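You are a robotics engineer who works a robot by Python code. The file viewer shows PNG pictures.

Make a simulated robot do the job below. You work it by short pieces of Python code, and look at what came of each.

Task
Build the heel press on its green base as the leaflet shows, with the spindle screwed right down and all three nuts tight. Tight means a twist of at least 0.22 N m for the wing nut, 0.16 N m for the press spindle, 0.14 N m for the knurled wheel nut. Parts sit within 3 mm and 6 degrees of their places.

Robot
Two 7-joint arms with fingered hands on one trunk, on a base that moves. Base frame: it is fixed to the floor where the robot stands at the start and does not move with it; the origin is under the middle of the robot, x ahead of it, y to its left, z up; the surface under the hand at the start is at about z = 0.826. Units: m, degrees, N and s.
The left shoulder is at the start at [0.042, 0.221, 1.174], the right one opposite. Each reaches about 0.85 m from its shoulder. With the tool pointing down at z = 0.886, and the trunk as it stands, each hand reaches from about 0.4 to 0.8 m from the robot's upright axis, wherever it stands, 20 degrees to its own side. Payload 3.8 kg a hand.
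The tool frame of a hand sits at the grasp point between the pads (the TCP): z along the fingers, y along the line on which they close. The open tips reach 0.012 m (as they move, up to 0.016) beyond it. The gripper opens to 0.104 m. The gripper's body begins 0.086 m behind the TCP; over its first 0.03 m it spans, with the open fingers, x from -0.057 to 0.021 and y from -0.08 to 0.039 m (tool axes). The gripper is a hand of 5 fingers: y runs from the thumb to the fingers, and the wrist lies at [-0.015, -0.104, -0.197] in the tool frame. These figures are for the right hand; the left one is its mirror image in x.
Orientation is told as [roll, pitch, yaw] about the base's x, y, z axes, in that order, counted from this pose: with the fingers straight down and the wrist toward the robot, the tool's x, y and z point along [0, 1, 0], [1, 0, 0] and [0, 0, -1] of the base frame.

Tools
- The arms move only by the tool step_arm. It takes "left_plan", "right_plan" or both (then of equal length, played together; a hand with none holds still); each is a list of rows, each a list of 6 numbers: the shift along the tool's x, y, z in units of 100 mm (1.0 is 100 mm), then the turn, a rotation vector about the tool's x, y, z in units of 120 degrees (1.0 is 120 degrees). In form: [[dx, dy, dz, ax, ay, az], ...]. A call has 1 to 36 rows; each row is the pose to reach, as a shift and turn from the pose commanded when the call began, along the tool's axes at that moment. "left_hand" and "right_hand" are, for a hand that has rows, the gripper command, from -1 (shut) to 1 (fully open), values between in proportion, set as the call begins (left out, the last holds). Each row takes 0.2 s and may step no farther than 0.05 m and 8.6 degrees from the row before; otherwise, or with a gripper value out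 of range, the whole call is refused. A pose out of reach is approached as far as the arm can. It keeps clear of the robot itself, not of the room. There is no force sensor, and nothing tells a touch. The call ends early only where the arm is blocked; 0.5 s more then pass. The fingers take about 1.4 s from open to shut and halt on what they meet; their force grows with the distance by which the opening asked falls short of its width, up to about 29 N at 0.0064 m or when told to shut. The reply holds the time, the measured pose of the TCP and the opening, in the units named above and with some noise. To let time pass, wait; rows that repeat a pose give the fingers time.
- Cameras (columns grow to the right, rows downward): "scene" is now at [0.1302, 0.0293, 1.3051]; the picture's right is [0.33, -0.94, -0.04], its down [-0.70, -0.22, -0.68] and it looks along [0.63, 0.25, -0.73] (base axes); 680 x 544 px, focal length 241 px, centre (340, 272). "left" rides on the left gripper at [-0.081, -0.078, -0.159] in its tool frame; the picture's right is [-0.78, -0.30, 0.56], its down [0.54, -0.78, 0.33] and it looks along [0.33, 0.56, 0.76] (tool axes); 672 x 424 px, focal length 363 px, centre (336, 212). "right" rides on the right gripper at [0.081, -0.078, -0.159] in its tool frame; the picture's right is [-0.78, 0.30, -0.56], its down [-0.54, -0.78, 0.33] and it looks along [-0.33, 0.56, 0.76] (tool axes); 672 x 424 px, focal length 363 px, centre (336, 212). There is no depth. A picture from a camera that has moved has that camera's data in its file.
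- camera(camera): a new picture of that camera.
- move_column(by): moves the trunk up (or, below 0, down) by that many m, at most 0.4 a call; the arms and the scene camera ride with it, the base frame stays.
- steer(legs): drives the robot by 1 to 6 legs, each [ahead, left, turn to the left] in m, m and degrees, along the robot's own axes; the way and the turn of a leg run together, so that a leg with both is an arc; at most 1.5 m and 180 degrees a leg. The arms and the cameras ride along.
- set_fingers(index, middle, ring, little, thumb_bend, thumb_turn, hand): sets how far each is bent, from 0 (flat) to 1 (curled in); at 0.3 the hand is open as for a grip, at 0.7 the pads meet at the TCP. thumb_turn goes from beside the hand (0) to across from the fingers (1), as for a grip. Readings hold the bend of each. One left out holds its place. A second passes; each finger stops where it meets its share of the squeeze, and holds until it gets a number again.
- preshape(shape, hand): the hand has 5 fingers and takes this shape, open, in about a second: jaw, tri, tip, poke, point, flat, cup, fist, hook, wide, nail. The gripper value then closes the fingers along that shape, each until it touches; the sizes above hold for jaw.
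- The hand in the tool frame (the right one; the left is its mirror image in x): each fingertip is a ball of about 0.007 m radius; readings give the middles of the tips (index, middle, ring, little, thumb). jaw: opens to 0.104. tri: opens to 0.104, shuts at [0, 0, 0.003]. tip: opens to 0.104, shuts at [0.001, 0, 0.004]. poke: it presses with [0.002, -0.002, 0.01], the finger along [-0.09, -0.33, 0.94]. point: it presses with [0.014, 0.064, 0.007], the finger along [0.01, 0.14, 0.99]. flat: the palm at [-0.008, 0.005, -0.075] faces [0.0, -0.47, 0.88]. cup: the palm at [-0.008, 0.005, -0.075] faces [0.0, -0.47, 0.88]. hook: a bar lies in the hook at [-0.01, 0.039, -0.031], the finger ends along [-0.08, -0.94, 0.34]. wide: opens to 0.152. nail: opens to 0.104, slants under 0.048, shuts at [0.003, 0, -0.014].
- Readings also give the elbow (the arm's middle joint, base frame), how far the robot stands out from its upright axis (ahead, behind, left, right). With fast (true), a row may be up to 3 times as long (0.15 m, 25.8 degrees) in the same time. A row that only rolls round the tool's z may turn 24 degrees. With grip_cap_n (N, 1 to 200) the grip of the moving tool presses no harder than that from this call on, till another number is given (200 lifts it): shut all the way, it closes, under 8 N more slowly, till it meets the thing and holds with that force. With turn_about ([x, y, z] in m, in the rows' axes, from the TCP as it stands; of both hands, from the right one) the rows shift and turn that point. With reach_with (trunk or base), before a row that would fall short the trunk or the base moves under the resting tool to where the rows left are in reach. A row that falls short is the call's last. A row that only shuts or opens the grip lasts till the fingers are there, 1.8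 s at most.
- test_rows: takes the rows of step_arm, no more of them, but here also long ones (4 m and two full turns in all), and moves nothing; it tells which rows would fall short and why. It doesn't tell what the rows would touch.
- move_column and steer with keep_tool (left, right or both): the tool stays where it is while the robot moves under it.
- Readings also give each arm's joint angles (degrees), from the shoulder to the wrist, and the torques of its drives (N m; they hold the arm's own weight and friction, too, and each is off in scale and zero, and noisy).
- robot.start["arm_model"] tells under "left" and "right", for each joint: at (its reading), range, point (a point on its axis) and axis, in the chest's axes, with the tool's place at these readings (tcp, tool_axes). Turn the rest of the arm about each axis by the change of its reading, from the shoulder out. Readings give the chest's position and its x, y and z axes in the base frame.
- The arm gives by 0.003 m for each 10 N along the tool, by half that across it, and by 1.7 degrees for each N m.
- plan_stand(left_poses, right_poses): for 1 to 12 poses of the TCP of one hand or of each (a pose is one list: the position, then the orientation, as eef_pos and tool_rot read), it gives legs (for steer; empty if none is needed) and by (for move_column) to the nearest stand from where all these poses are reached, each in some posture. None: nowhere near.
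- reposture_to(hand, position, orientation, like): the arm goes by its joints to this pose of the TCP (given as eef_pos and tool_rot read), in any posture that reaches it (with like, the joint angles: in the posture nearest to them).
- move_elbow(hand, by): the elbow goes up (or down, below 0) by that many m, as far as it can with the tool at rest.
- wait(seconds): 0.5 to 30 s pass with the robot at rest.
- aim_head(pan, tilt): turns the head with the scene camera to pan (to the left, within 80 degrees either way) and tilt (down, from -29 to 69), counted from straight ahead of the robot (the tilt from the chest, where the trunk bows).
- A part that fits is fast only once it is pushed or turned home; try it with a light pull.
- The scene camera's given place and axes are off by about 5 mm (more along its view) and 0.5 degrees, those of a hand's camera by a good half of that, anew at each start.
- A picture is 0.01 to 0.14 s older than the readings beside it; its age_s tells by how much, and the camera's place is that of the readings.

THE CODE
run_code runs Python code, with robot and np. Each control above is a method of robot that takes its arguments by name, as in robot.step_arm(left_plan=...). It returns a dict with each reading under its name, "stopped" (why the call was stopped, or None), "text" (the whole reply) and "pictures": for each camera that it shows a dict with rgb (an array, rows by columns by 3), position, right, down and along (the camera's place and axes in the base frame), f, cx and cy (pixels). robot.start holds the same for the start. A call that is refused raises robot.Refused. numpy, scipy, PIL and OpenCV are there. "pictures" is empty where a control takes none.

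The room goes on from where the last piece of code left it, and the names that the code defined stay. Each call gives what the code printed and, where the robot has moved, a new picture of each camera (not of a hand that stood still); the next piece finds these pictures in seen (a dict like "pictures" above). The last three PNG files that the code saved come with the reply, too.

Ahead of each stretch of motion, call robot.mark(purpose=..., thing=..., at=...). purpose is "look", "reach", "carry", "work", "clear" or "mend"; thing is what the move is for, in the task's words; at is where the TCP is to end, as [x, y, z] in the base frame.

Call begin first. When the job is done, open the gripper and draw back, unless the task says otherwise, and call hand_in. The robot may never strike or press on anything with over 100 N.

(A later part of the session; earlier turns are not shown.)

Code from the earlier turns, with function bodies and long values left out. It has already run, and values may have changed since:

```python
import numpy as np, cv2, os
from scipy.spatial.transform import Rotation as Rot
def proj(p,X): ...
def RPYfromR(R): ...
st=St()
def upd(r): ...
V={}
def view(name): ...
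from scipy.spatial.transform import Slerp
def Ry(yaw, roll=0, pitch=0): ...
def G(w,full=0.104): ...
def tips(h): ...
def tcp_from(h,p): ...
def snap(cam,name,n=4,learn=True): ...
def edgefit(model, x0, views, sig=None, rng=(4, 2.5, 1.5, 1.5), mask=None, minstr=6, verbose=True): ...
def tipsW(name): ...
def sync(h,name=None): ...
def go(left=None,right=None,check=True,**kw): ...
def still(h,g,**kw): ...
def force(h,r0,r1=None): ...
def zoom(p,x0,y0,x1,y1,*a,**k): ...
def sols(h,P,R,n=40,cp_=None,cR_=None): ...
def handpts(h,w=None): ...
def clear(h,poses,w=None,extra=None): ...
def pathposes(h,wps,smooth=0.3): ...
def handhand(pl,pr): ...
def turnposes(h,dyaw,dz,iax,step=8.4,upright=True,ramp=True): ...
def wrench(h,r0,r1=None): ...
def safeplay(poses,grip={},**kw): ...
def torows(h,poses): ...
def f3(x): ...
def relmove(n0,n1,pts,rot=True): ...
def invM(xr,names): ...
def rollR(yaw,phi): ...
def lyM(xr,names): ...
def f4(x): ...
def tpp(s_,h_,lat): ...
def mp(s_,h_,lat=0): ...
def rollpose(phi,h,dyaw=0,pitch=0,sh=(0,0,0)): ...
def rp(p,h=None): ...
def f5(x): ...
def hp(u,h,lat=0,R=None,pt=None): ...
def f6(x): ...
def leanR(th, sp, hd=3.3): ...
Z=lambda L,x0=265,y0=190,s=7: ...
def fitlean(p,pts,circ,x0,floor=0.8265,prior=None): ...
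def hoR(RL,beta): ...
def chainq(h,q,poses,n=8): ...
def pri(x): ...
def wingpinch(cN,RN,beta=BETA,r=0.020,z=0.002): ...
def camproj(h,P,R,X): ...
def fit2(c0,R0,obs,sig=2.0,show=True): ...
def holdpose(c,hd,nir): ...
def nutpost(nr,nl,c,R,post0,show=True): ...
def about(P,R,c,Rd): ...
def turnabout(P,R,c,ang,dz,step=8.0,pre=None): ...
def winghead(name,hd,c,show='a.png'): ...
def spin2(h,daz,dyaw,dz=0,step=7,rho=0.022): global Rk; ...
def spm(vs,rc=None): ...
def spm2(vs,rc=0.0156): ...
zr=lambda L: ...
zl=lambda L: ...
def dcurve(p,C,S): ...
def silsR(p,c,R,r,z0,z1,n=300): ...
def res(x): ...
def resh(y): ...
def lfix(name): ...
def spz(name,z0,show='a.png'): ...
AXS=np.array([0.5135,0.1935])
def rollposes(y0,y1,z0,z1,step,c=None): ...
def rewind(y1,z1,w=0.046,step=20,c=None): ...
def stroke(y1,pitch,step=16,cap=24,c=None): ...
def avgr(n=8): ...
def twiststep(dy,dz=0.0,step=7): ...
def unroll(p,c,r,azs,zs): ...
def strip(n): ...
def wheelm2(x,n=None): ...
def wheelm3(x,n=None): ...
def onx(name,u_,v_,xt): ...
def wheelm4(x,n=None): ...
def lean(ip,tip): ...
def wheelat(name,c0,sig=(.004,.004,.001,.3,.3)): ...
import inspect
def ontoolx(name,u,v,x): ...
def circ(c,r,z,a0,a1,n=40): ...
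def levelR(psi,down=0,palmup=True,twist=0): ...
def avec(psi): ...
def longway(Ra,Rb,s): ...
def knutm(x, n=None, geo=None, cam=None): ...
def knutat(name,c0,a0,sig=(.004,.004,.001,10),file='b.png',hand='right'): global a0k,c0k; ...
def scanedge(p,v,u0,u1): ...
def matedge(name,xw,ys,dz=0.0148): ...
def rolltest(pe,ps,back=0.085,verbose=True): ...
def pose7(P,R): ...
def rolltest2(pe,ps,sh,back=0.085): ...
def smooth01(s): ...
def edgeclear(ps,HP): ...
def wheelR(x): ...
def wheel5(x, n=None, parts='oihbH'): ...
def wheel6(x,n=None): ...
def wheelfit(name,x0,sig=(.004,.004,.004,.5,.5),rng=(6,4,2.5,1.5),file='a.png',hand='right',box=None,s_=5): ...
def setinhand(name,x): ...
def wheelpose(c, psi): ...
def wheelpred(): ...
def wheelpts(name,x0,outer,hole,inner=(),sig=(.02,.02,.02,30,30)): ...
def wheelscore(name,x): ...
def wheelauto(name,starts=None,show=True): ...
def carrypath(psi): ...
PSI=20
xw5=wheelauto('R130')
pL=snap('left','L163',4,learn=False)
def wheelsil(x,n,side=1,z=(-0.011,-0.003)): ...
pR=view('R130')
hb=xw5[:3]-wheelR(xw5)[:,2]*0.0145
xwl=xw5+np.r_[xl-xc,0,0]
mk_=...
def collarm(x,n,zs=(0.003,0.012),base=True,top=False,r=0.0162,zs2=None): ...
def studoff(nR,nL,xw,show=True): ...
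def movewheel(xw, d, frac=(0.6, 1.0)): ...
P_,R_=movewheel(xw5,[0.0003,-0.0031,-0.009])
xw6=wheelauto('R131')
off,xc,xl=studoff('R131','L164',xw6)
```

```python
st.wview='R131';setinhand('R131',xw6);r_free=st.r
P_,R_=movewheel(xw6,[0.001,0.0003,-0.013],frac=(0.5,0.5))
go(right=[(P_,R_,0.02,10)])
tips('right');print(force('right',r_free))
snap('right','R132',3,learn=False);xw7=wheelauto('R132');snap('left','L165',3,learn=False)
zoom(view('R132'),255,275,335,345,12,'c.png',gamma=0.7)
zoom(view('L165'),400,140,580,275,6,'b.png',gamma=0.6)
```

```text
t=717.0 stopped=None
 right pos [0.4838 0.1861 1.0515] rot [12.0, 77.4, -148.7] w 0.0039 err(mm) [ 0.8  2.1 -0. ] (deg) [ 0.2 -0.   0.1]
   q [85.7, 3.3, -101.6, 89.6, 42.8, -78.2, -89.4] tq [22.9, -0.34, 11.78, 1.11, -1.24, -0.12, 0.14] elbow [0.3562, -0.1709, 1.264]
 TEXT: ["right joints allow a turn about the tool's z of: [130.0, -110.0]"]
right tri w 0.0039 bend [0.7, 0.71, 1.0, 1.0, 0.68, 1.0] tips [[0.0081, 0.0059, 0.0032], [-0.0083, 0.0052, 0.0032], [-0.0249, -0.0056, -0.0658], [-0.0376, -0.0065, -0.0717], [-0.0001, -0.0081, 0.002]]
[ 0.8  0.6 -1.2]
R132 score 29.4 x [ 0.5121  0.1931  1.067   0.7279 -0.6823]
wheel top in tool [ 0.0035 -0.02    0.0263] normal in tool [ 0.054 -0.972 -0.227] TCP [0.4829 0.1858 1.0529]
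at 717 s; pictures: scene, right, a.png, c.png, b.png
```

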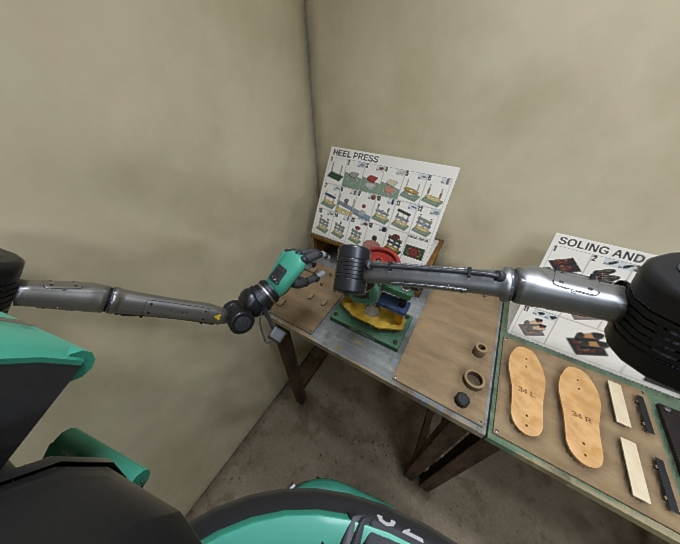

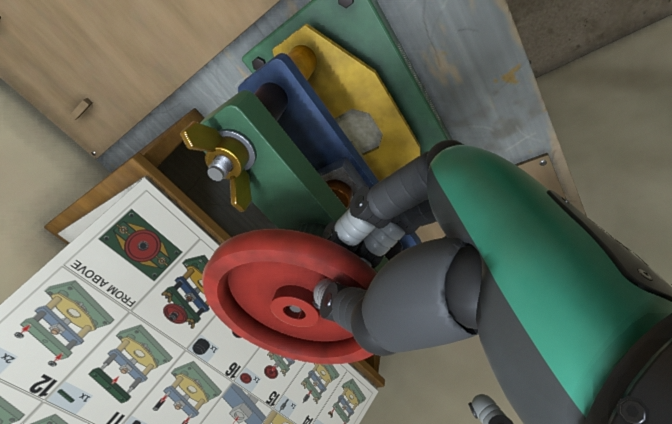

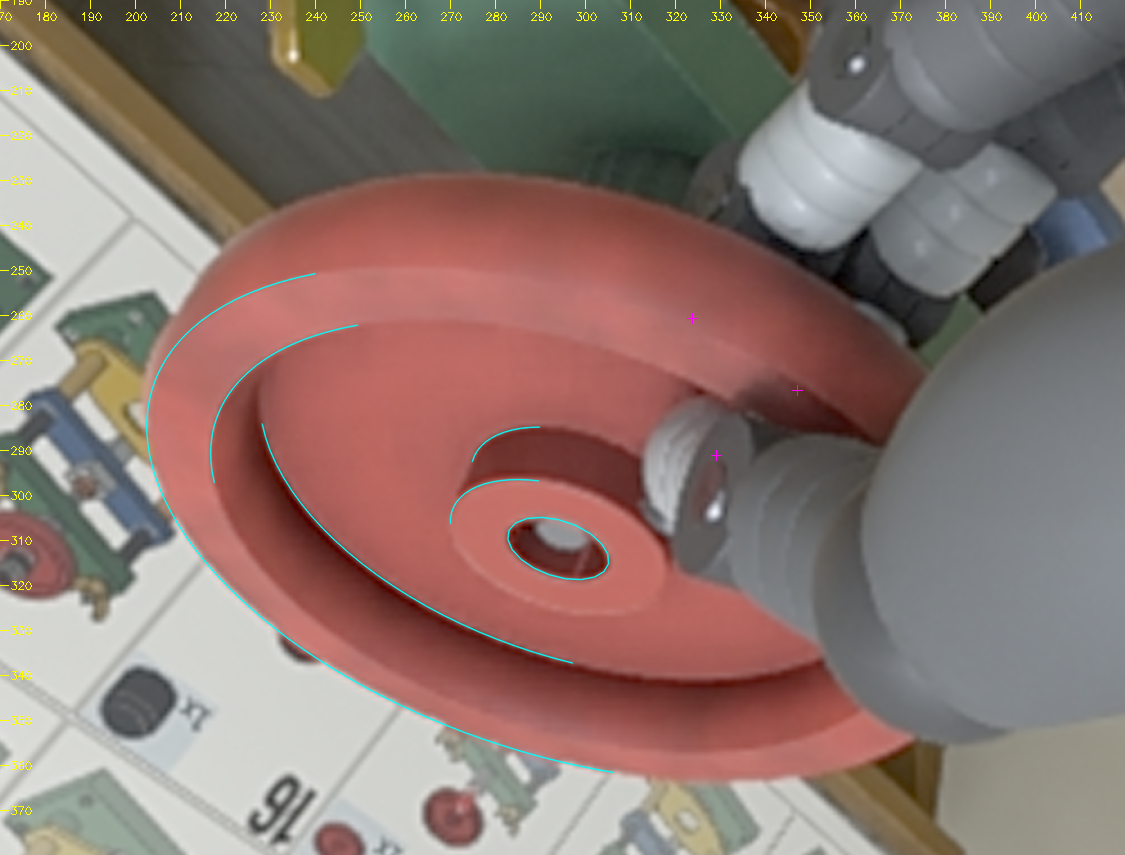

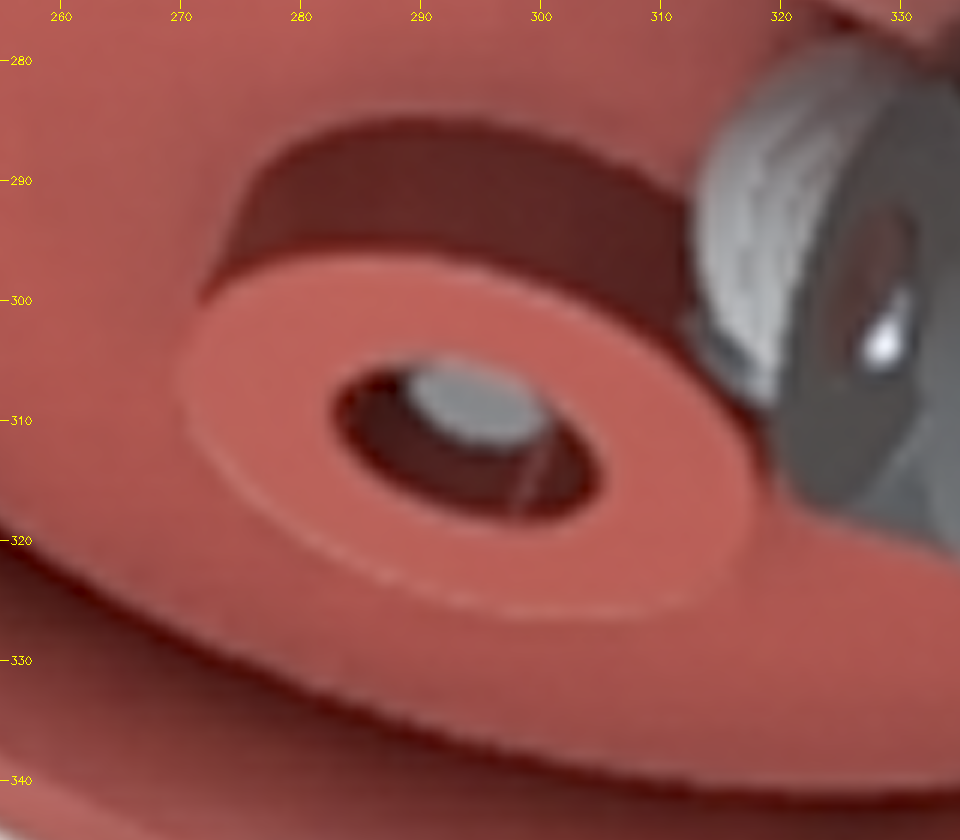

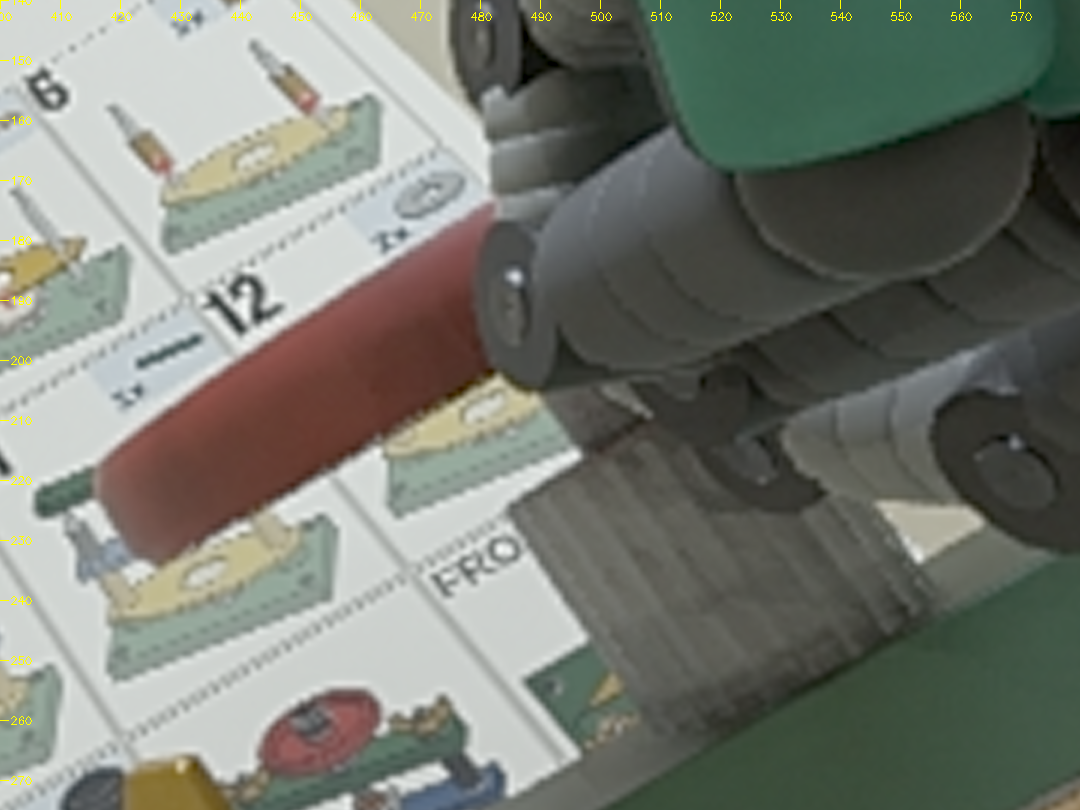

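```python
st.wview='R132';setinhand('R132',xw7);r_free=st.r
P_,R_=movewheel(xw7,[0.0006,0.0005,-0.0145],frac=(0.5,0.5))
go(right=[(P_,R_,0.012,10)])
tips('right');print(force('right',r_free))
snap('right','R133',3,learn=False);xw8=wheelauto('R133');snap('left','L166',3,learn=False)
zoom(view('R133'),255,275,335,345,12,'c.png',gamma=0.7)
zoom(view('L166'),400,140,580,275,6,'b.png',gamma=0.6)
```

```text
t=718.7 stopped=None
 right pos [0.4847 0.186  1.0394] rot [12.2, 76.9, -148.7] w 0.0038 err(mm) [1.1 1.5 2.1] (deg) [ 0.2  0.  -0.1]
   q [84.5, 2.8, -102.3, 88.3, 42.2, -77.3, -89.4] tq [21.69, 0.1, 10.95, 0.77, -0.86, 0.21, 0.14] elbow [0.3522, -0.1693, 1.2551]
 TEXT: ["right joints allow a turn about the tool's z of: [130.0, -110.0]"]
right tri w 0.0038 bend [0.7, 0.71, 1.0, 1.0, 0.68, 1.0] tips [[0.0081, 0.0059, 0.0032], [-0.0083, 0.0052, 0.0032], [-0.0249, -0.0056, -0.0658], [-0.0376, -0.0065, -0.0717], [-0.0001, -0.0081, 0.002]]
[-1.5 -1.4  3.8]
R133 score 28.8 x [ 0.5125  0.1925  1.0536  0.3336 -1.3975]
wheel top in tool [ 0.0044 -0.0207  0.0256] normal in tool [ 0.044 -0.968 -0.245] TCP [0.4834 0.1861 1.0389]
at 719 s; pictures: scene, right, a.png, c.png, b.png
```

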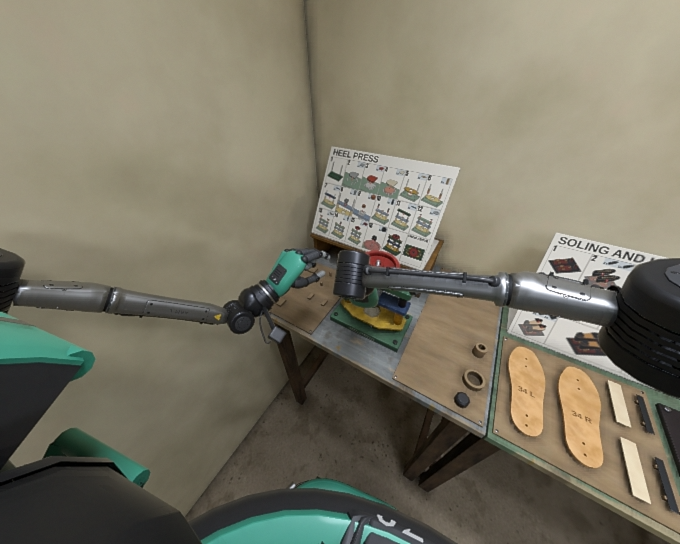

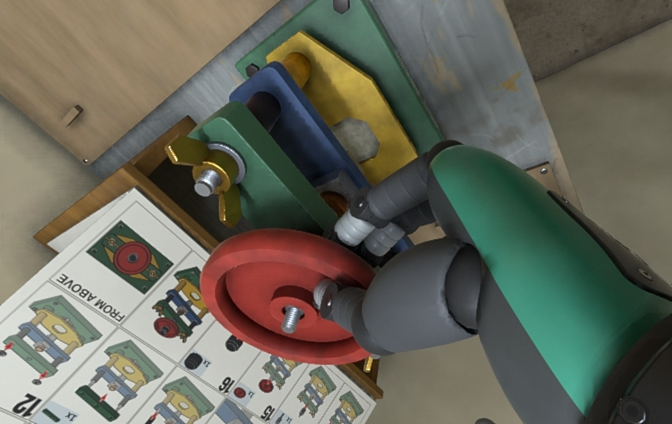

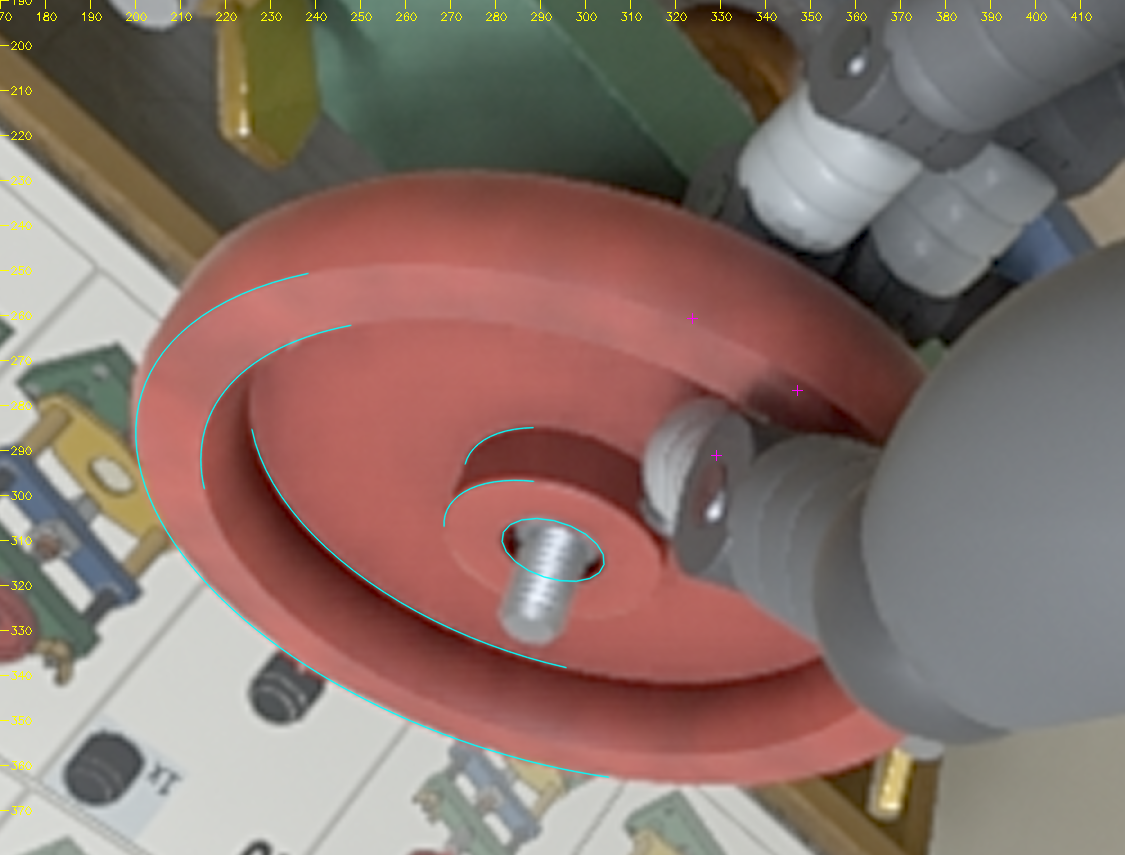

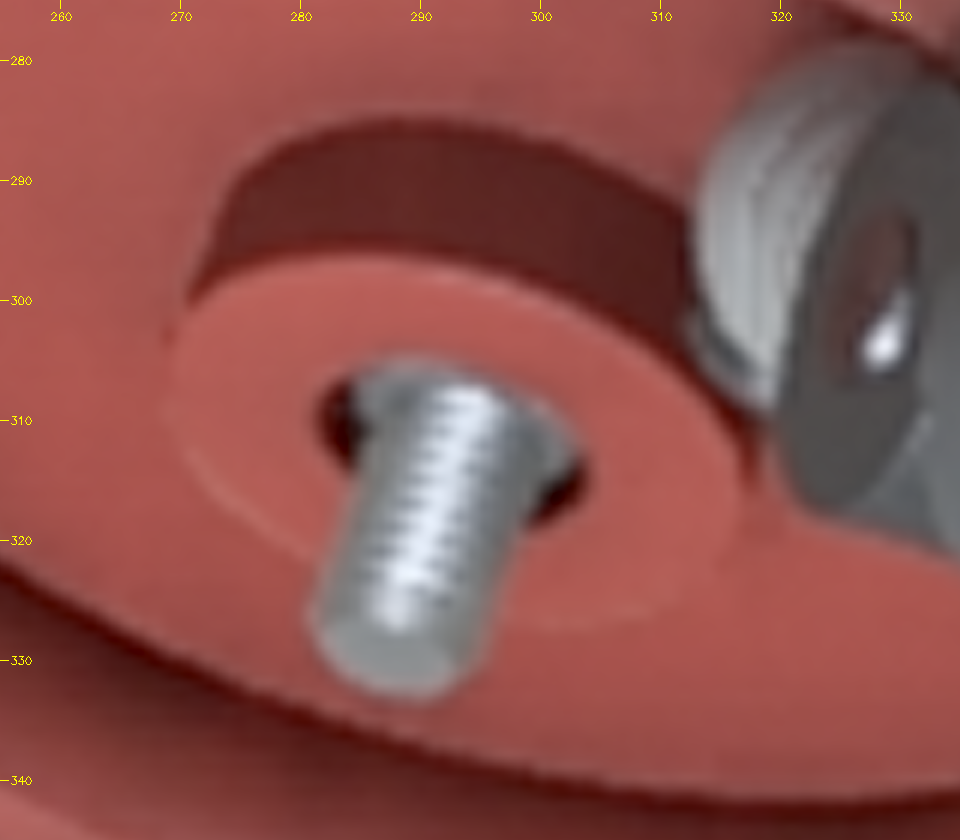

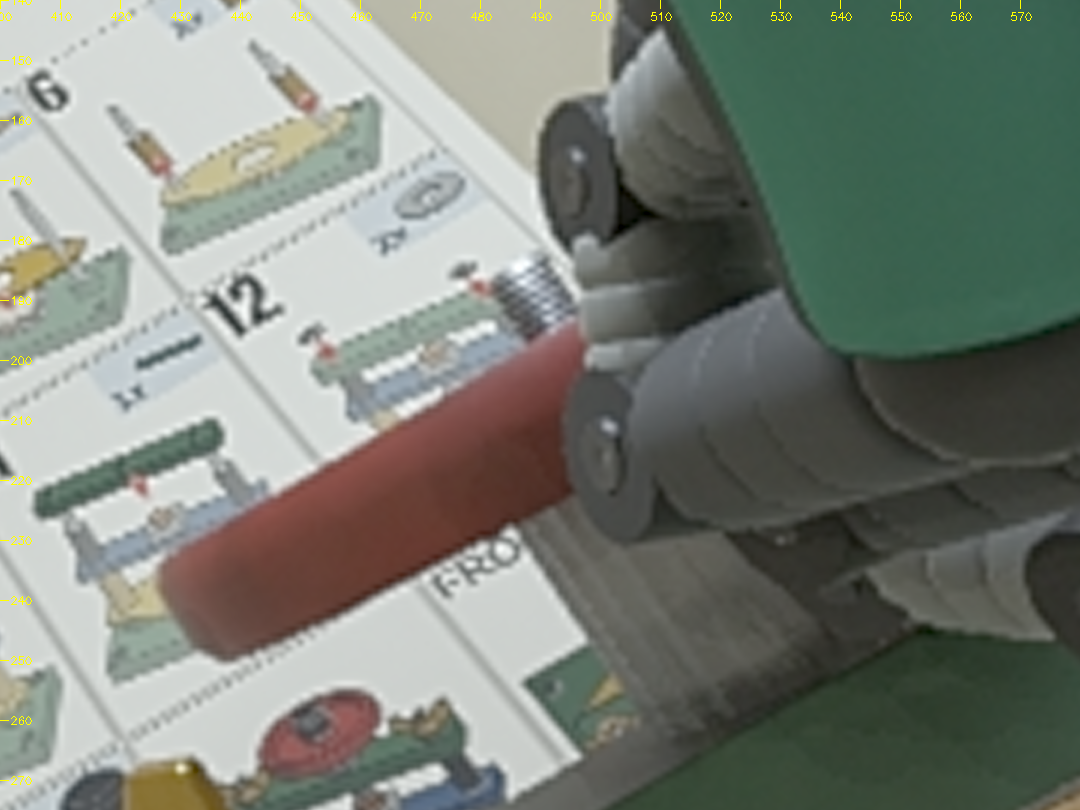

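```python
Pc0,Rc0=st.cmd['right']
Pb=Pc0-avec(PSI)*0.055+[0,0,0.005]
robot.mark(purpose='clear',thing='red wheel',at=[float(v) for v in Pb])
ps_=[(Pc0+[0,0,0.0012],Rc0),(Pc0+[0,0,0.003],Rc0),(Pc0+[0,0,0.0045],Rc0)]
r=safeplay({'right':ps_},{'right':G(0.030)},quiet=True)
tips('right')
snap('right','R134',2,learn=False);print(np.round(tipsW('R134'),4))
x9=wheelfit('R134',xw8,sig=(.003,.003,.003,2,2),box=(170,190,420,380),s_=4.5)
```

```text
right tri w 0.0241 bend [0.61, 0.62, 1.0, 1.0, 0.62, 1.0] tips [[0.0089, 0.0195, 0.0045], [-0.0088, 0.0186, 0.0032], [-0.025, -0.0063, -0.063], [-0.0367, -0.0068, -0.0679], [-0.0001, -0.0197, 0.002]]
[[0.488  0.1772 1.023 ]
 [0.4811 0.1936 1.0233]
 [0.4194 0.1909 1.0613]
 [0.411  0.2004 1.0623]
 [0.4902 0.1895 1.0613]]
fit [ 0.5131  0.1927  1.0543 -0.2044 -0.2323] n {'R134': 161} med 0.13
wheel top in tool [ 0.0043 -0.0177  0.0256] normal in tool [ 0.044 -0.974 -0.223] TCP [0.4847 0.1865 1.0425]
at 720 s; pictures: scene, right, a.png
```

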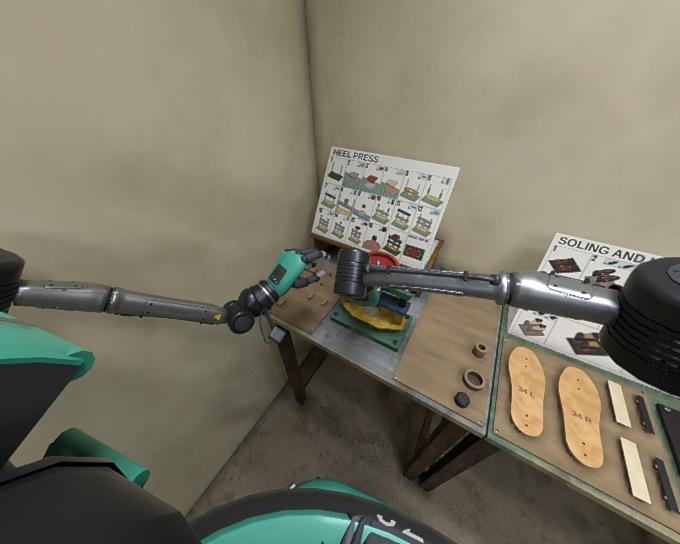

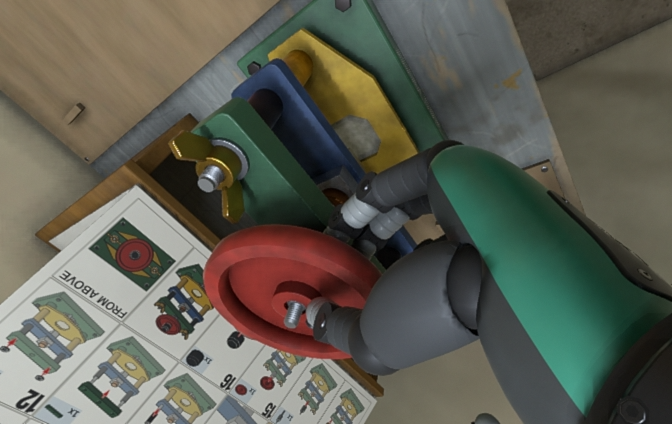

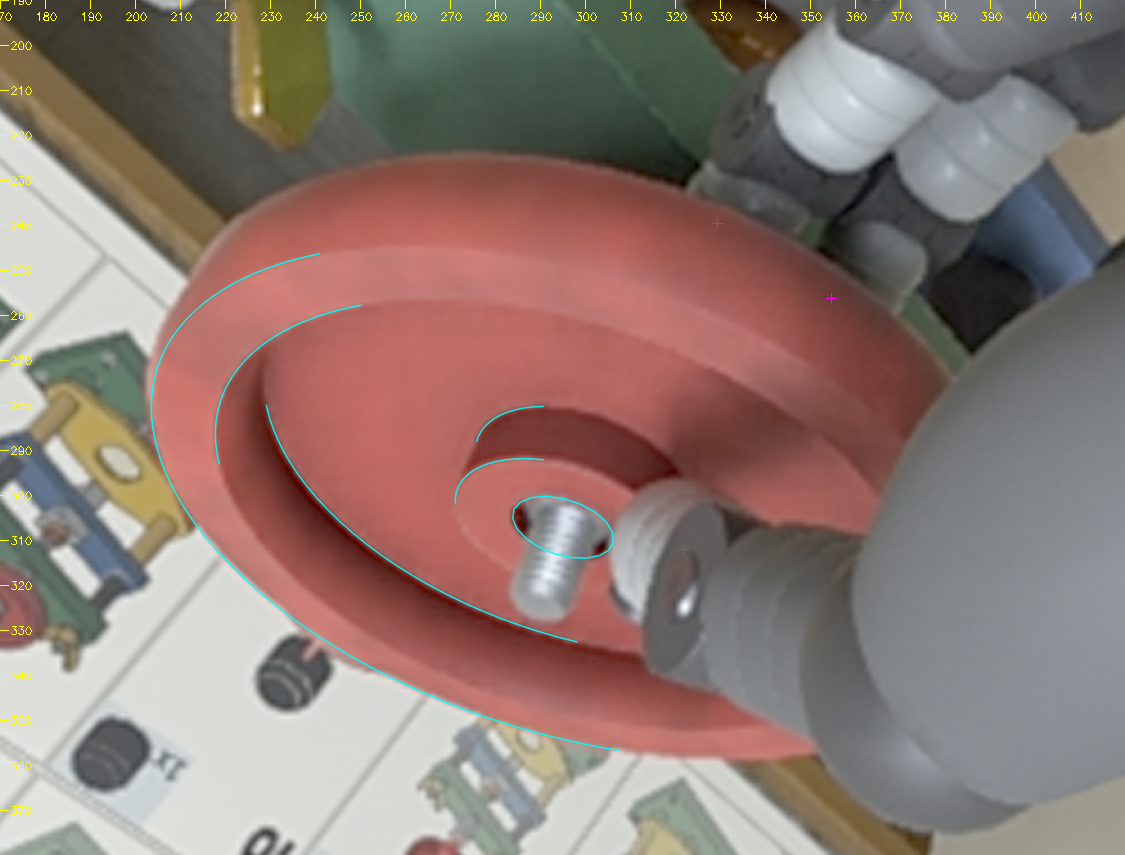

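```python
Pc0,Rc0=st.cmd['right']
Pb=Pc0-avec(PSI)*0.05+[0,0,0.006]
R73=Ry(73);Pn=np.array([0.4225,-0.095,0.865])
sl=Slerp([0,1],Rot.from_matrix([Rc0,R73]));print(np.degrees(Rot.from_matrix(Rc0.T@R73).as_rotvec()))
S_=lambda u:sl([u]).as_matrix()[0]
wps=[(Pc0+[0,0,0.005],Rc0,0.015),(Pb,Rc0,0.08),(np.array([0.412,0.115,1.035]),S_(0.25),0.15,40),(np.array([0.41,0.02,0.985]),S_(0.6),0.15,40),(np.array([0.42,-0.08,0.90]),S_(0.95),0.15,40),(Pn,R73,0.08,40)]
ps_=pathposes('right',wps);print(len(ps_))
print(robot.test_rows(right_plan=torows('right',ps_))['text'][:300])
handhand([st.cmd['left']]*len(ps_),ps_);clear('right',ps_[3:],0.04)
HP=handpts('right',0.04)
def wheelclear(ps,HP):
    o=[]
    for P,R in ps:
        X=P+HP[:,:3]@R.T
        o.append((np.hypot(np.maximum(0,np.hypot(*(X[:,:2]-AXS[:2]).T)-0.052),np.maximum(0,np.abs(X[:,2]-1.0465)-0.0075))-HP[:,3]).min())
    return np.round(np.array(o)*1000).astype(int)
print(wheelclear(ps_,HP))
cp=np.array(st.r['chest position']);cRm=np.array(st.r['chest axes']).T
for yaw in range(-80,181,20):
    ss=sols('right',np.array([AXS[0],AXS[1],1.068]),Ry(yaw),n=6);print(yaw,len(ss),end=' | ')
```

```text
[-44.54771072  81.76435779 105.33321248]
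26
every row is in reach
right fingertips at the last pose, as now bent (base frame): [[0.42, -0.072, 0.861], [0.437, -0.078, 0.862], [0.445, -0.106, 0.928], [0.456, -0.111, 0.933], [0.417, -0.112, 0.863]]
hand-hand [ 64.  64.  68.  78.  77.  72.  70.  71.  75.  80.  91. 104. 120. 136. 153. 168. 185. 203. 222. 243. 265. 288. 309. 322. 332. 336.]
right clear mm (row,pt) {'postL': (91, 0, 6), 'postR': (63, 0, 0), 'blue': (78, 0, 0), 'shelf': (216, 0, 0), 'leaflet': (211, 0, 0), 'green': (28, 0, 0), 'yellow': (130, 15, 6), 'base': (123, 15, 6)}
[  6   9  10  11  13  20  27  36  47  60  73  78  78  78  82  88  97 106 118 135 156 180 198 209 219 223]
-80 0 | -60 0 | -40 0 | -20 6 | 0 5 | 20 3 | 40 3 | 60 5 | 80 3 | 100 5 | 120 3 | 140 0 | 160 0 | 180 0 |
at 720 s; pictures: scene
```

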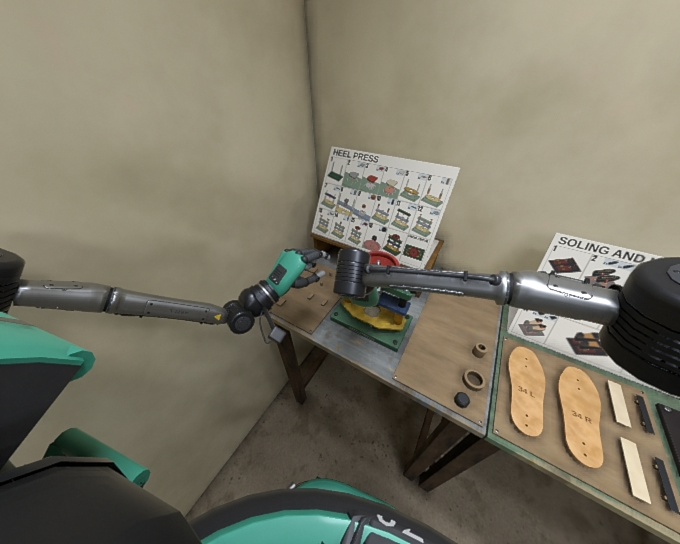

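```python
robot.mark(purpose='reach',thing='knurled wheel nut',at=[0.4225,-0.095,0.8395])
r=safeplay({'right':ps_},{'right':G(0.040)})
tips('right')
snap('right','R135',4)
xk=knutat('R135',[0.4225,-0.096,0.8275],55)
pL=snap('left','L167',4,learn=False);zoom(pL,400,130,600,290,5.5,'a.png',gamma=0.6)
```

```text
t=725.5 stopped=None
 right pos [ 0.4232 -0.0943  0.8648] rot [0.1, 0.3, 72.8] w 0.0376 err(mm) [ 0.7  0.7 -0.2] (deg) [-0.3  0.2 -0.2]
   q [39.4, 60.9, -70.4, 108.4, 68.5, -36.8, -16.2] tq [15.51, 3.46, 9.94, 4.61, 0.21, 1.0, 0.19] elbow [0.2435, -0.4597, 1.1745]
 TEXT: ["right joints allow a turn about the tool's z of: [130.0, -170.0]"]
right tri w 0.0376 bend [0.54, 0.55, 0.95, 0.96, 0.55, 1.0] tips [[0.0092, 0.0272, 0.0053], [-0.0075, 0.0272, 0.0034], [-0.0245, -0.0067, -0.0559], [-0.0354, -0.0073, -0.0621], [-0.0001, -0.0273, 0.003]]
fit [ 0.4223 -0.0967  0.8274 57.128 ] n {'R135': 118} med 0.57
nut bottom in tool [ 0.0006 -0.0025  0.0381]
at 725 s; pictures: scene, right, b.png, a.png
```

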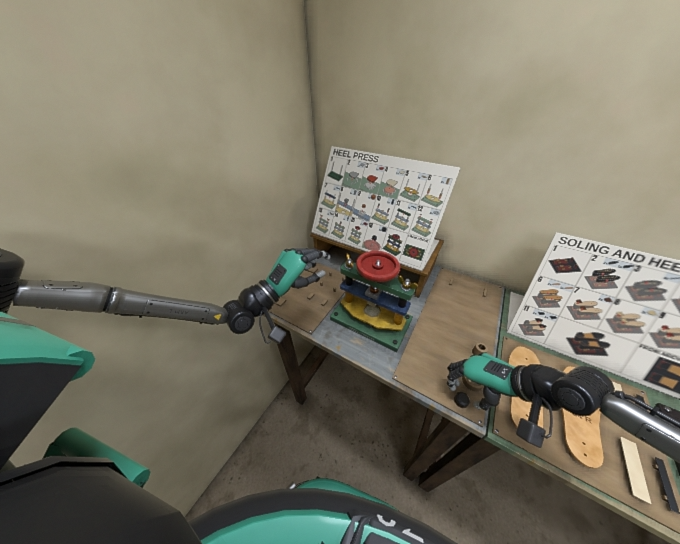

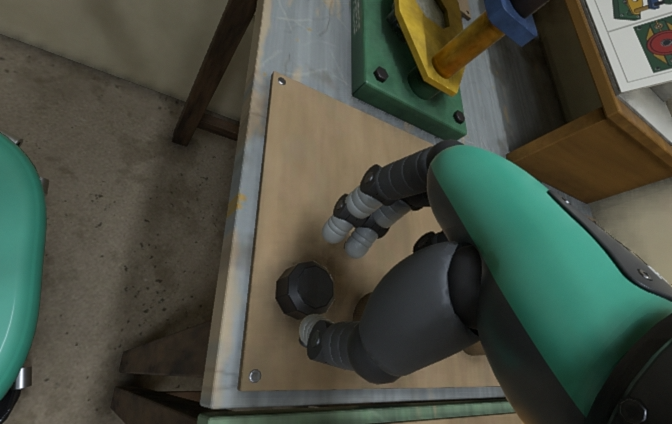

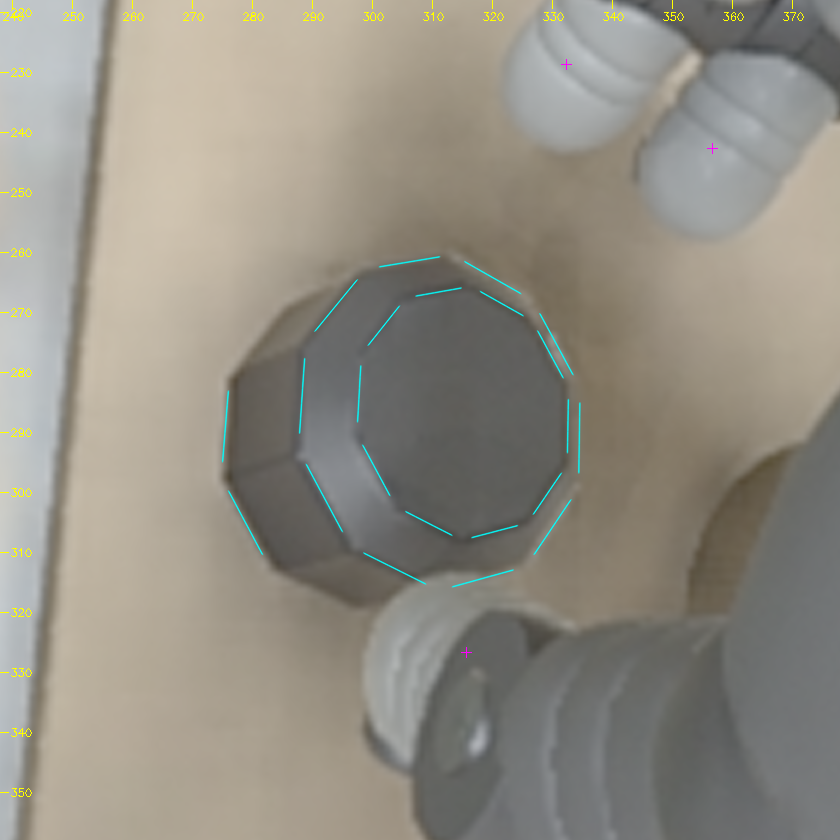

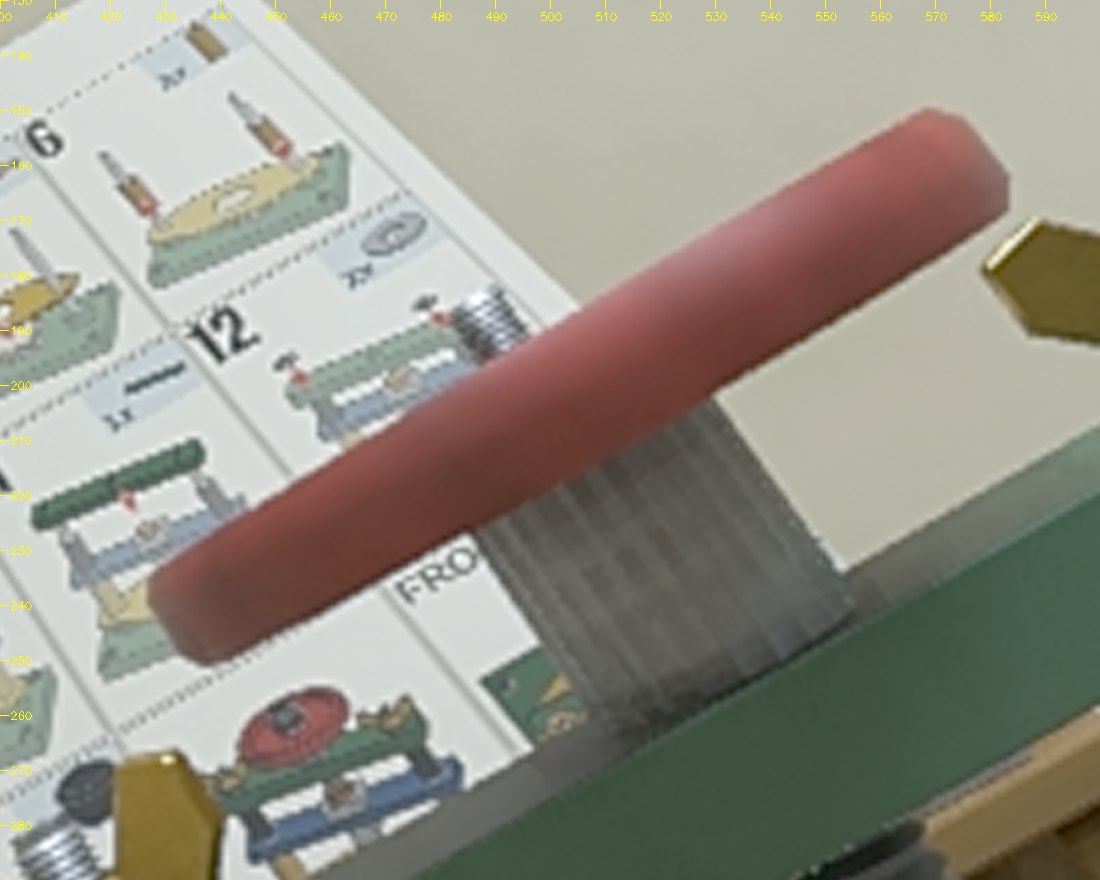

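```python
Pg=st.cmd['right'][0]+R73@np.array([0.0005,-0.001,0.0255])
go(right=[(Pg,Ry(74),0.04)],gr=G(0.043),quiet=True)
r=still('right',-1,grip_cap_n=15)
tips('right')
snap('right','R136',3,learn=False)
xk=knutat('R136',xk[:3],57)
```

```text
t=728.2 stopped=None
 right pos [ 0.4226 -0.0949  0.8391] rot [0.1, 0.1, 73.9] w 0.0211 err(mm) [ 0.9  0.9 -0.4] (deg) [-0.1  0.1 -0.1]
   q [38.0, 58.7, -71.4, 104.5, 69.4, -34.6, -20.1] tq [15.58, 2.99, 9.55, 4.55, 0.38, 1.15, 0.2] elbow [0.2439, -0.4542, 1.1658]
 TEXT: ["right joints allow a turn about the tool's z of: [160.0, -170.0]"]
right tri w 0.0211 bend [0.62, 0.62, 0.98, 0.99, 0.61, 1.0] tips [[0.0085, 0.0168, 0.004], [-0.0091, 0.0171, 0.0038], [-0.0243, -0.0067, -0.0601], [-0.0357, -0.0071, -0.0657], [0.0002, -0.0202, 0.0023]]
fit [ 0.422  -0.0957  0.8298 62.2438] n {'R136': 113} med 0.55
nut bottom in tool [ 0.0006 -0.0014  0.0115]
at 728 s; pictures: scene, right, b.png
```

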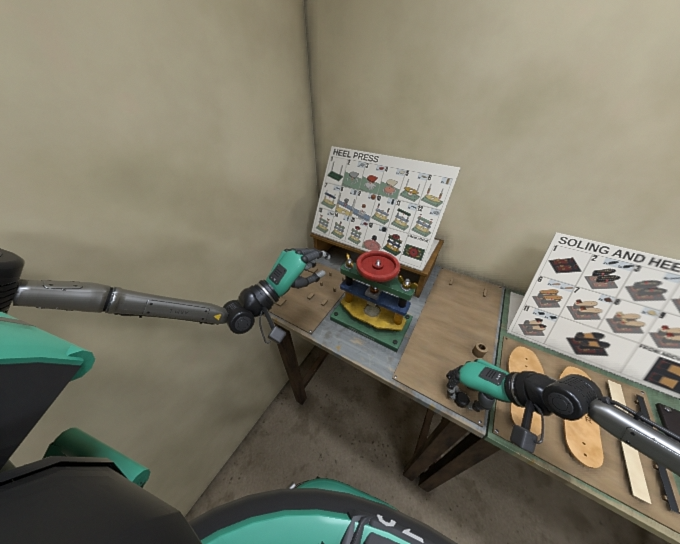

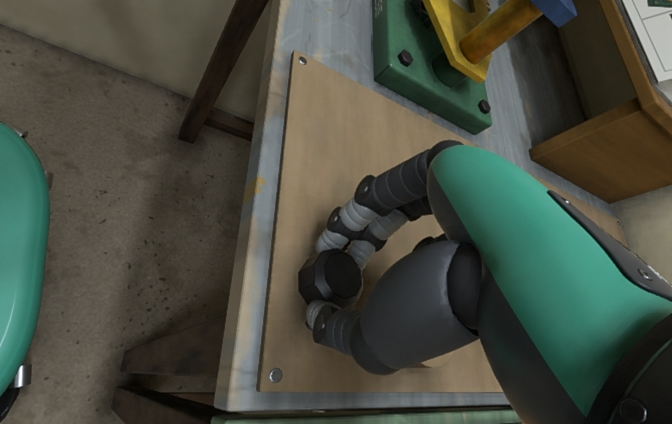

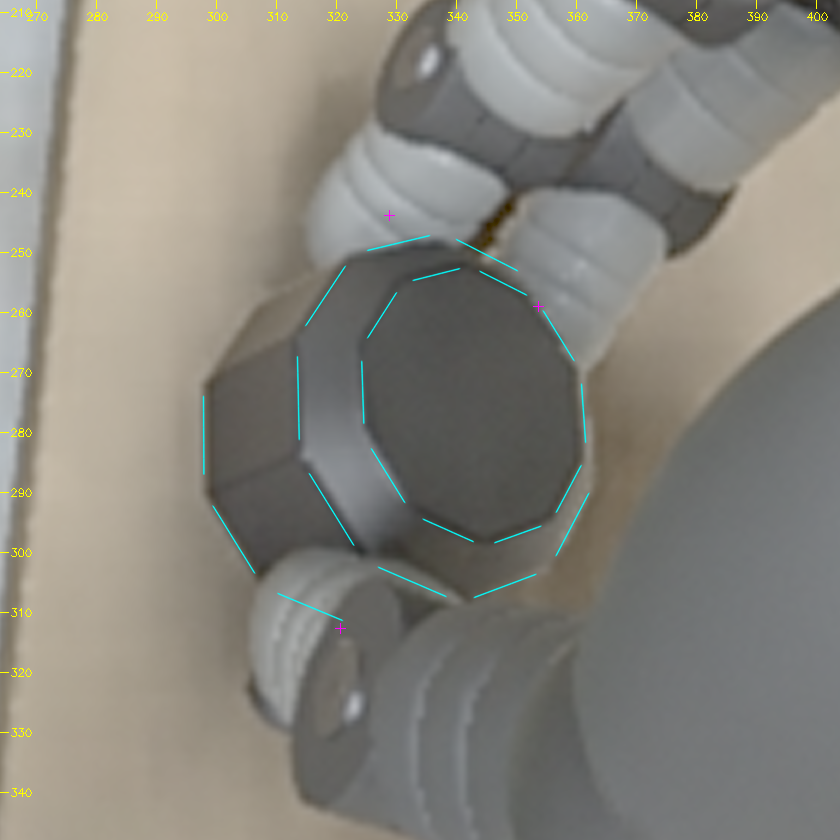

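```python
robot.mark(purpose='carry',thing='knurled wheel nut',at=[float(AXS[0]),float(AXS[1]),1.072])
go(right=[(Pg+[0,0,0.03],Ry(74),0.08),(np.array([0.42,0.0,1.10]),Ry(100),0.18,40)],quiet=True)
r=robot.steer(legs=[[0.097,0,0]],keep_tool='left');upd(r)
print(r['stopped']);print('\n'.join(l for l in r['text'].split('\n') if any(k in l for k in ('eef','rot','elbow','heading','stands','angles','width'))))
snap('right','R137',4,learn=False);sync('right','R137')
snap('left','L168',4,learn=False);sync('left','L168')
Pv,Rv=tcp_from('right',V['R137']['raw'])
xk=knutat('R137',Pv+Rv@np.array([0.0003,-0.0016,0.012]),RPYfromR(Rv)[2]-13,sig=(.003,.003,.002,10))
```

```text
None
left_eef_pos: [0.4373, 0.3014, 1.0499]
left_tool_rot: [-0.1, -65.9, -12.0]
left_width: 0.0319
left_joint angles: [68.7, 85.6, -121.5, 122.7, -98.6, -59.5, 157.9]
left_elbow: [0.0237, 0.4867, 1.265]
right_eef_pos: [0.5179, 0.0244, 1.0999]
right_tool_rot: [-0.1, 0.1, 99.8]
right_width: 0.0195
right_joint angles: [66.7, 46.8, -61.5, 109.1, 94.8, -72.1, -29.2]
right_elbow: [0.4183, -0.3658, 1.2195]
robot x, y, heading: [0.1001, -0.0224, 14.4]
stands out: [0.48, 0.393, 0.578, 0.492]
sync right [97.2 25.9  0.3] [-0.07 -0.12 -0.27]
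sync left [ 5.2  0.7 -0.2] [-0.05  0.13 -0.05]
fit [ 0.5169  0.0256  1.0868 89.8561] n {'R137': 111} med 0.48
nut bottom in tool [ 0.0004 -0.0002  0.0135]
at 734 s; pictures: scene, right, left, b.png
```

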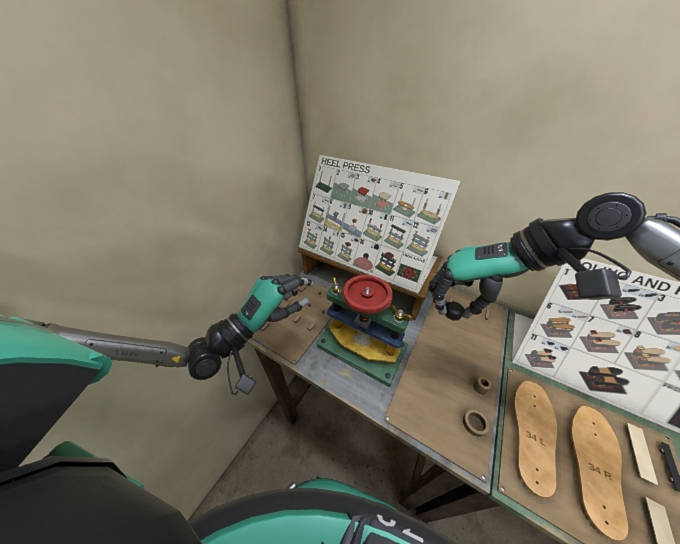

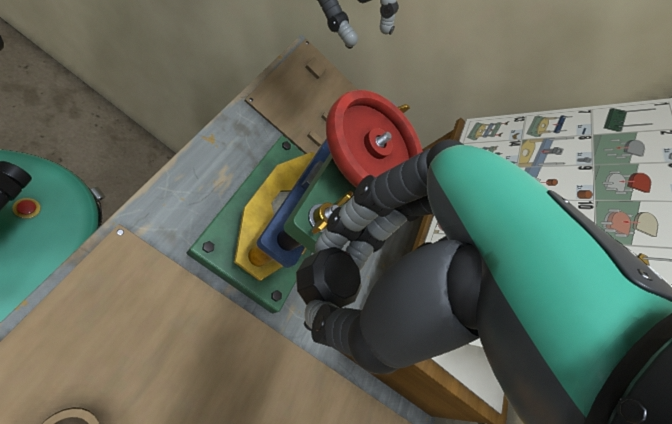

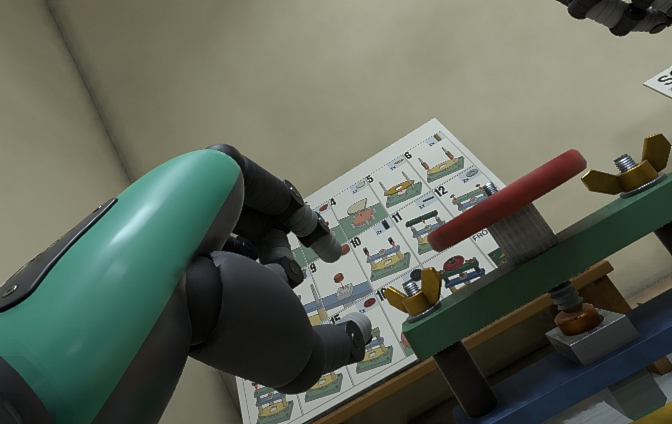

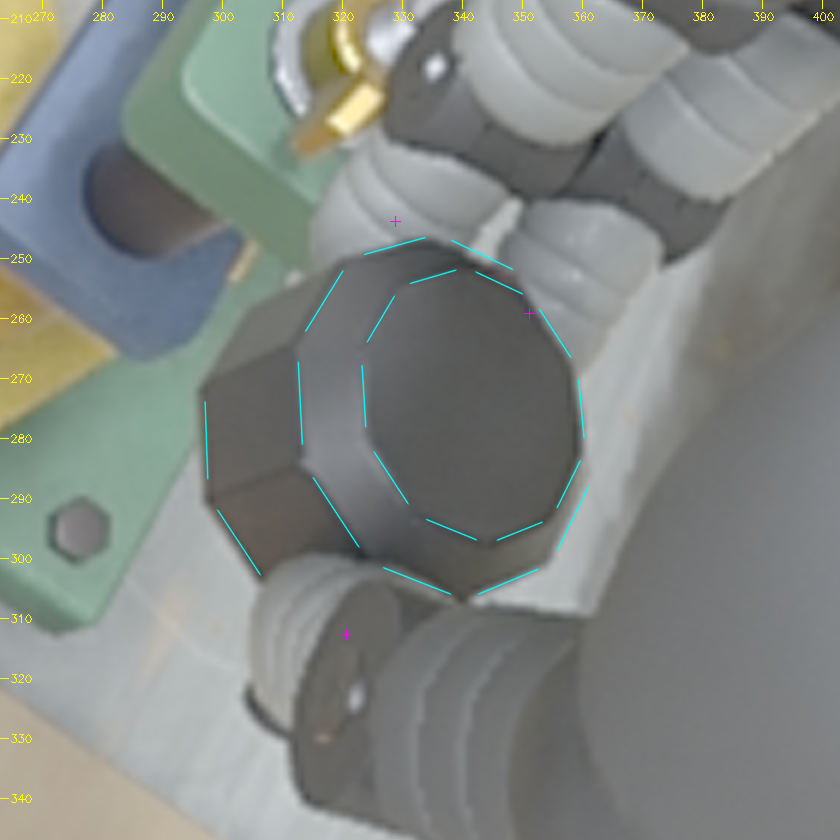

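```python
cp=np.array(st.r['chest position']);cRm=np.array(st.r['chest axes']).T
NC=np.array([0.0003,-0.0012,0.0125])
def nutpose(yaw,zb,c=None,nc=None):
    c=AXS if c is None else c;R=Ry(yaw);return np.array([c[0],c[1],zb])-R@(NC if nc is None else nc),R
Y0=150
wps=[(np.array([0.516,0.12,1.10]),Ry(130),0.12,40),nutpose(Y0,1.069)+(0.08,40)]
ps_=pathposes('right',wps)
ext=[nutpose(y,1.055) for y in range(150,-61,-15)]
print(len(ps_),robot.test_rows(right_plan=torows('right',ps_+ext))['text'][:300])
handhand([st.cmd['left']]*len(ps_+ext),ps_+ext);clear('right',ps_+ext,0.02)
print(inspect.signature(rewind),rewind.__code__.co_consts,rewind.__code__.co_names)
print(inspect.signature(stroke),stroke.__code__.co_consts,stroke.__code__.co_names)
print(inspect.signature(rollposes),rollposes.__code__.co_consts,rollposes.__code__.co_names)
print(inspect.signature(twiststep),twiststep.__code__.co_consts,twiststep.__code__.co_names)
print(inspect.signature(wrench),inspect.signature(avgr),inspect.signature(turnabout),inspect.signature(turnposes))
```

```text
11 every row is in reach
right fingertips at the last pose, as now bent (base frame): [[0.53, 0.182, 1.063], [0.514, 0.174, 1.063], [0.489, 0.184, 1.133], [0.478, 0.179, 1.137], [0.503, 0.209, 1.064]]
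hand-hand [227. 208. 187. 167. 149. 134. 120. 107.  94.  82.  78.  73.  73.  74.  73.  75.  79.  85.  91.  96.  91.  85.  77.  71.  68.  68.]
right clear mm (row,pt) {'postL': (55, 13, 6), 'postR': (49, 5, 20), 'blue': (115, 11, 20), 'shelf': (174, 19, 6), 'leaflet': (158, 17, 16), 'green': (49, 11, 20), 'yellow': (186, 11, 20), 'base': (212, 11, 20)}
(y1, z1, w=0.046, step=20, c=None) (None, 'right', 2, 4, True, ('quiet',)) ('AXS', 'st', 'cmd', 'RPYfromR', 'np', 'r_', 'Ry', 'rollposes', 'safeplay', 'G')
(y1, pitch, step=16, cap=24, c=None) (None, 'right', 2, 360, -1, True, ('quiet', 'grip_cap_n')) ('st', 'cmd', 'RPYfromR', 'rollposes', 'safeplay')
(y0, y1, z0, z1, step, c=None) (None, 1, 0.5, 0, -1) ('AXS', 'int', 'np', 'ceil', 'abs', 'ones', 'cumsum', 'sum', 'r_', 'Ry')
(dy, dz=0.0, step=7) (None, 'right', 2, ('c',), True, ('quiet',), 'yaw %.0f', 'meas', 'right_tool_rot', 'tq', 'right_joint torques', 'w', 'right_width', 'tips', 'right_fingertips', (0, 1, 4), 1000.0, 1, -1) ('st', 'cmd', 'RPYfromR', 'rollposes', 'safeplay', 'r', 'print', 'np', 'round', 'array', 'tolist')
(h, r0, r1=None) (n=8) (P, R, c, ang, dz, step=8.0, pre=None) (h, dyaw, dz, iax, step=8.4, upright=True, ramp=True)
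at 734 s; pictures: scene
```

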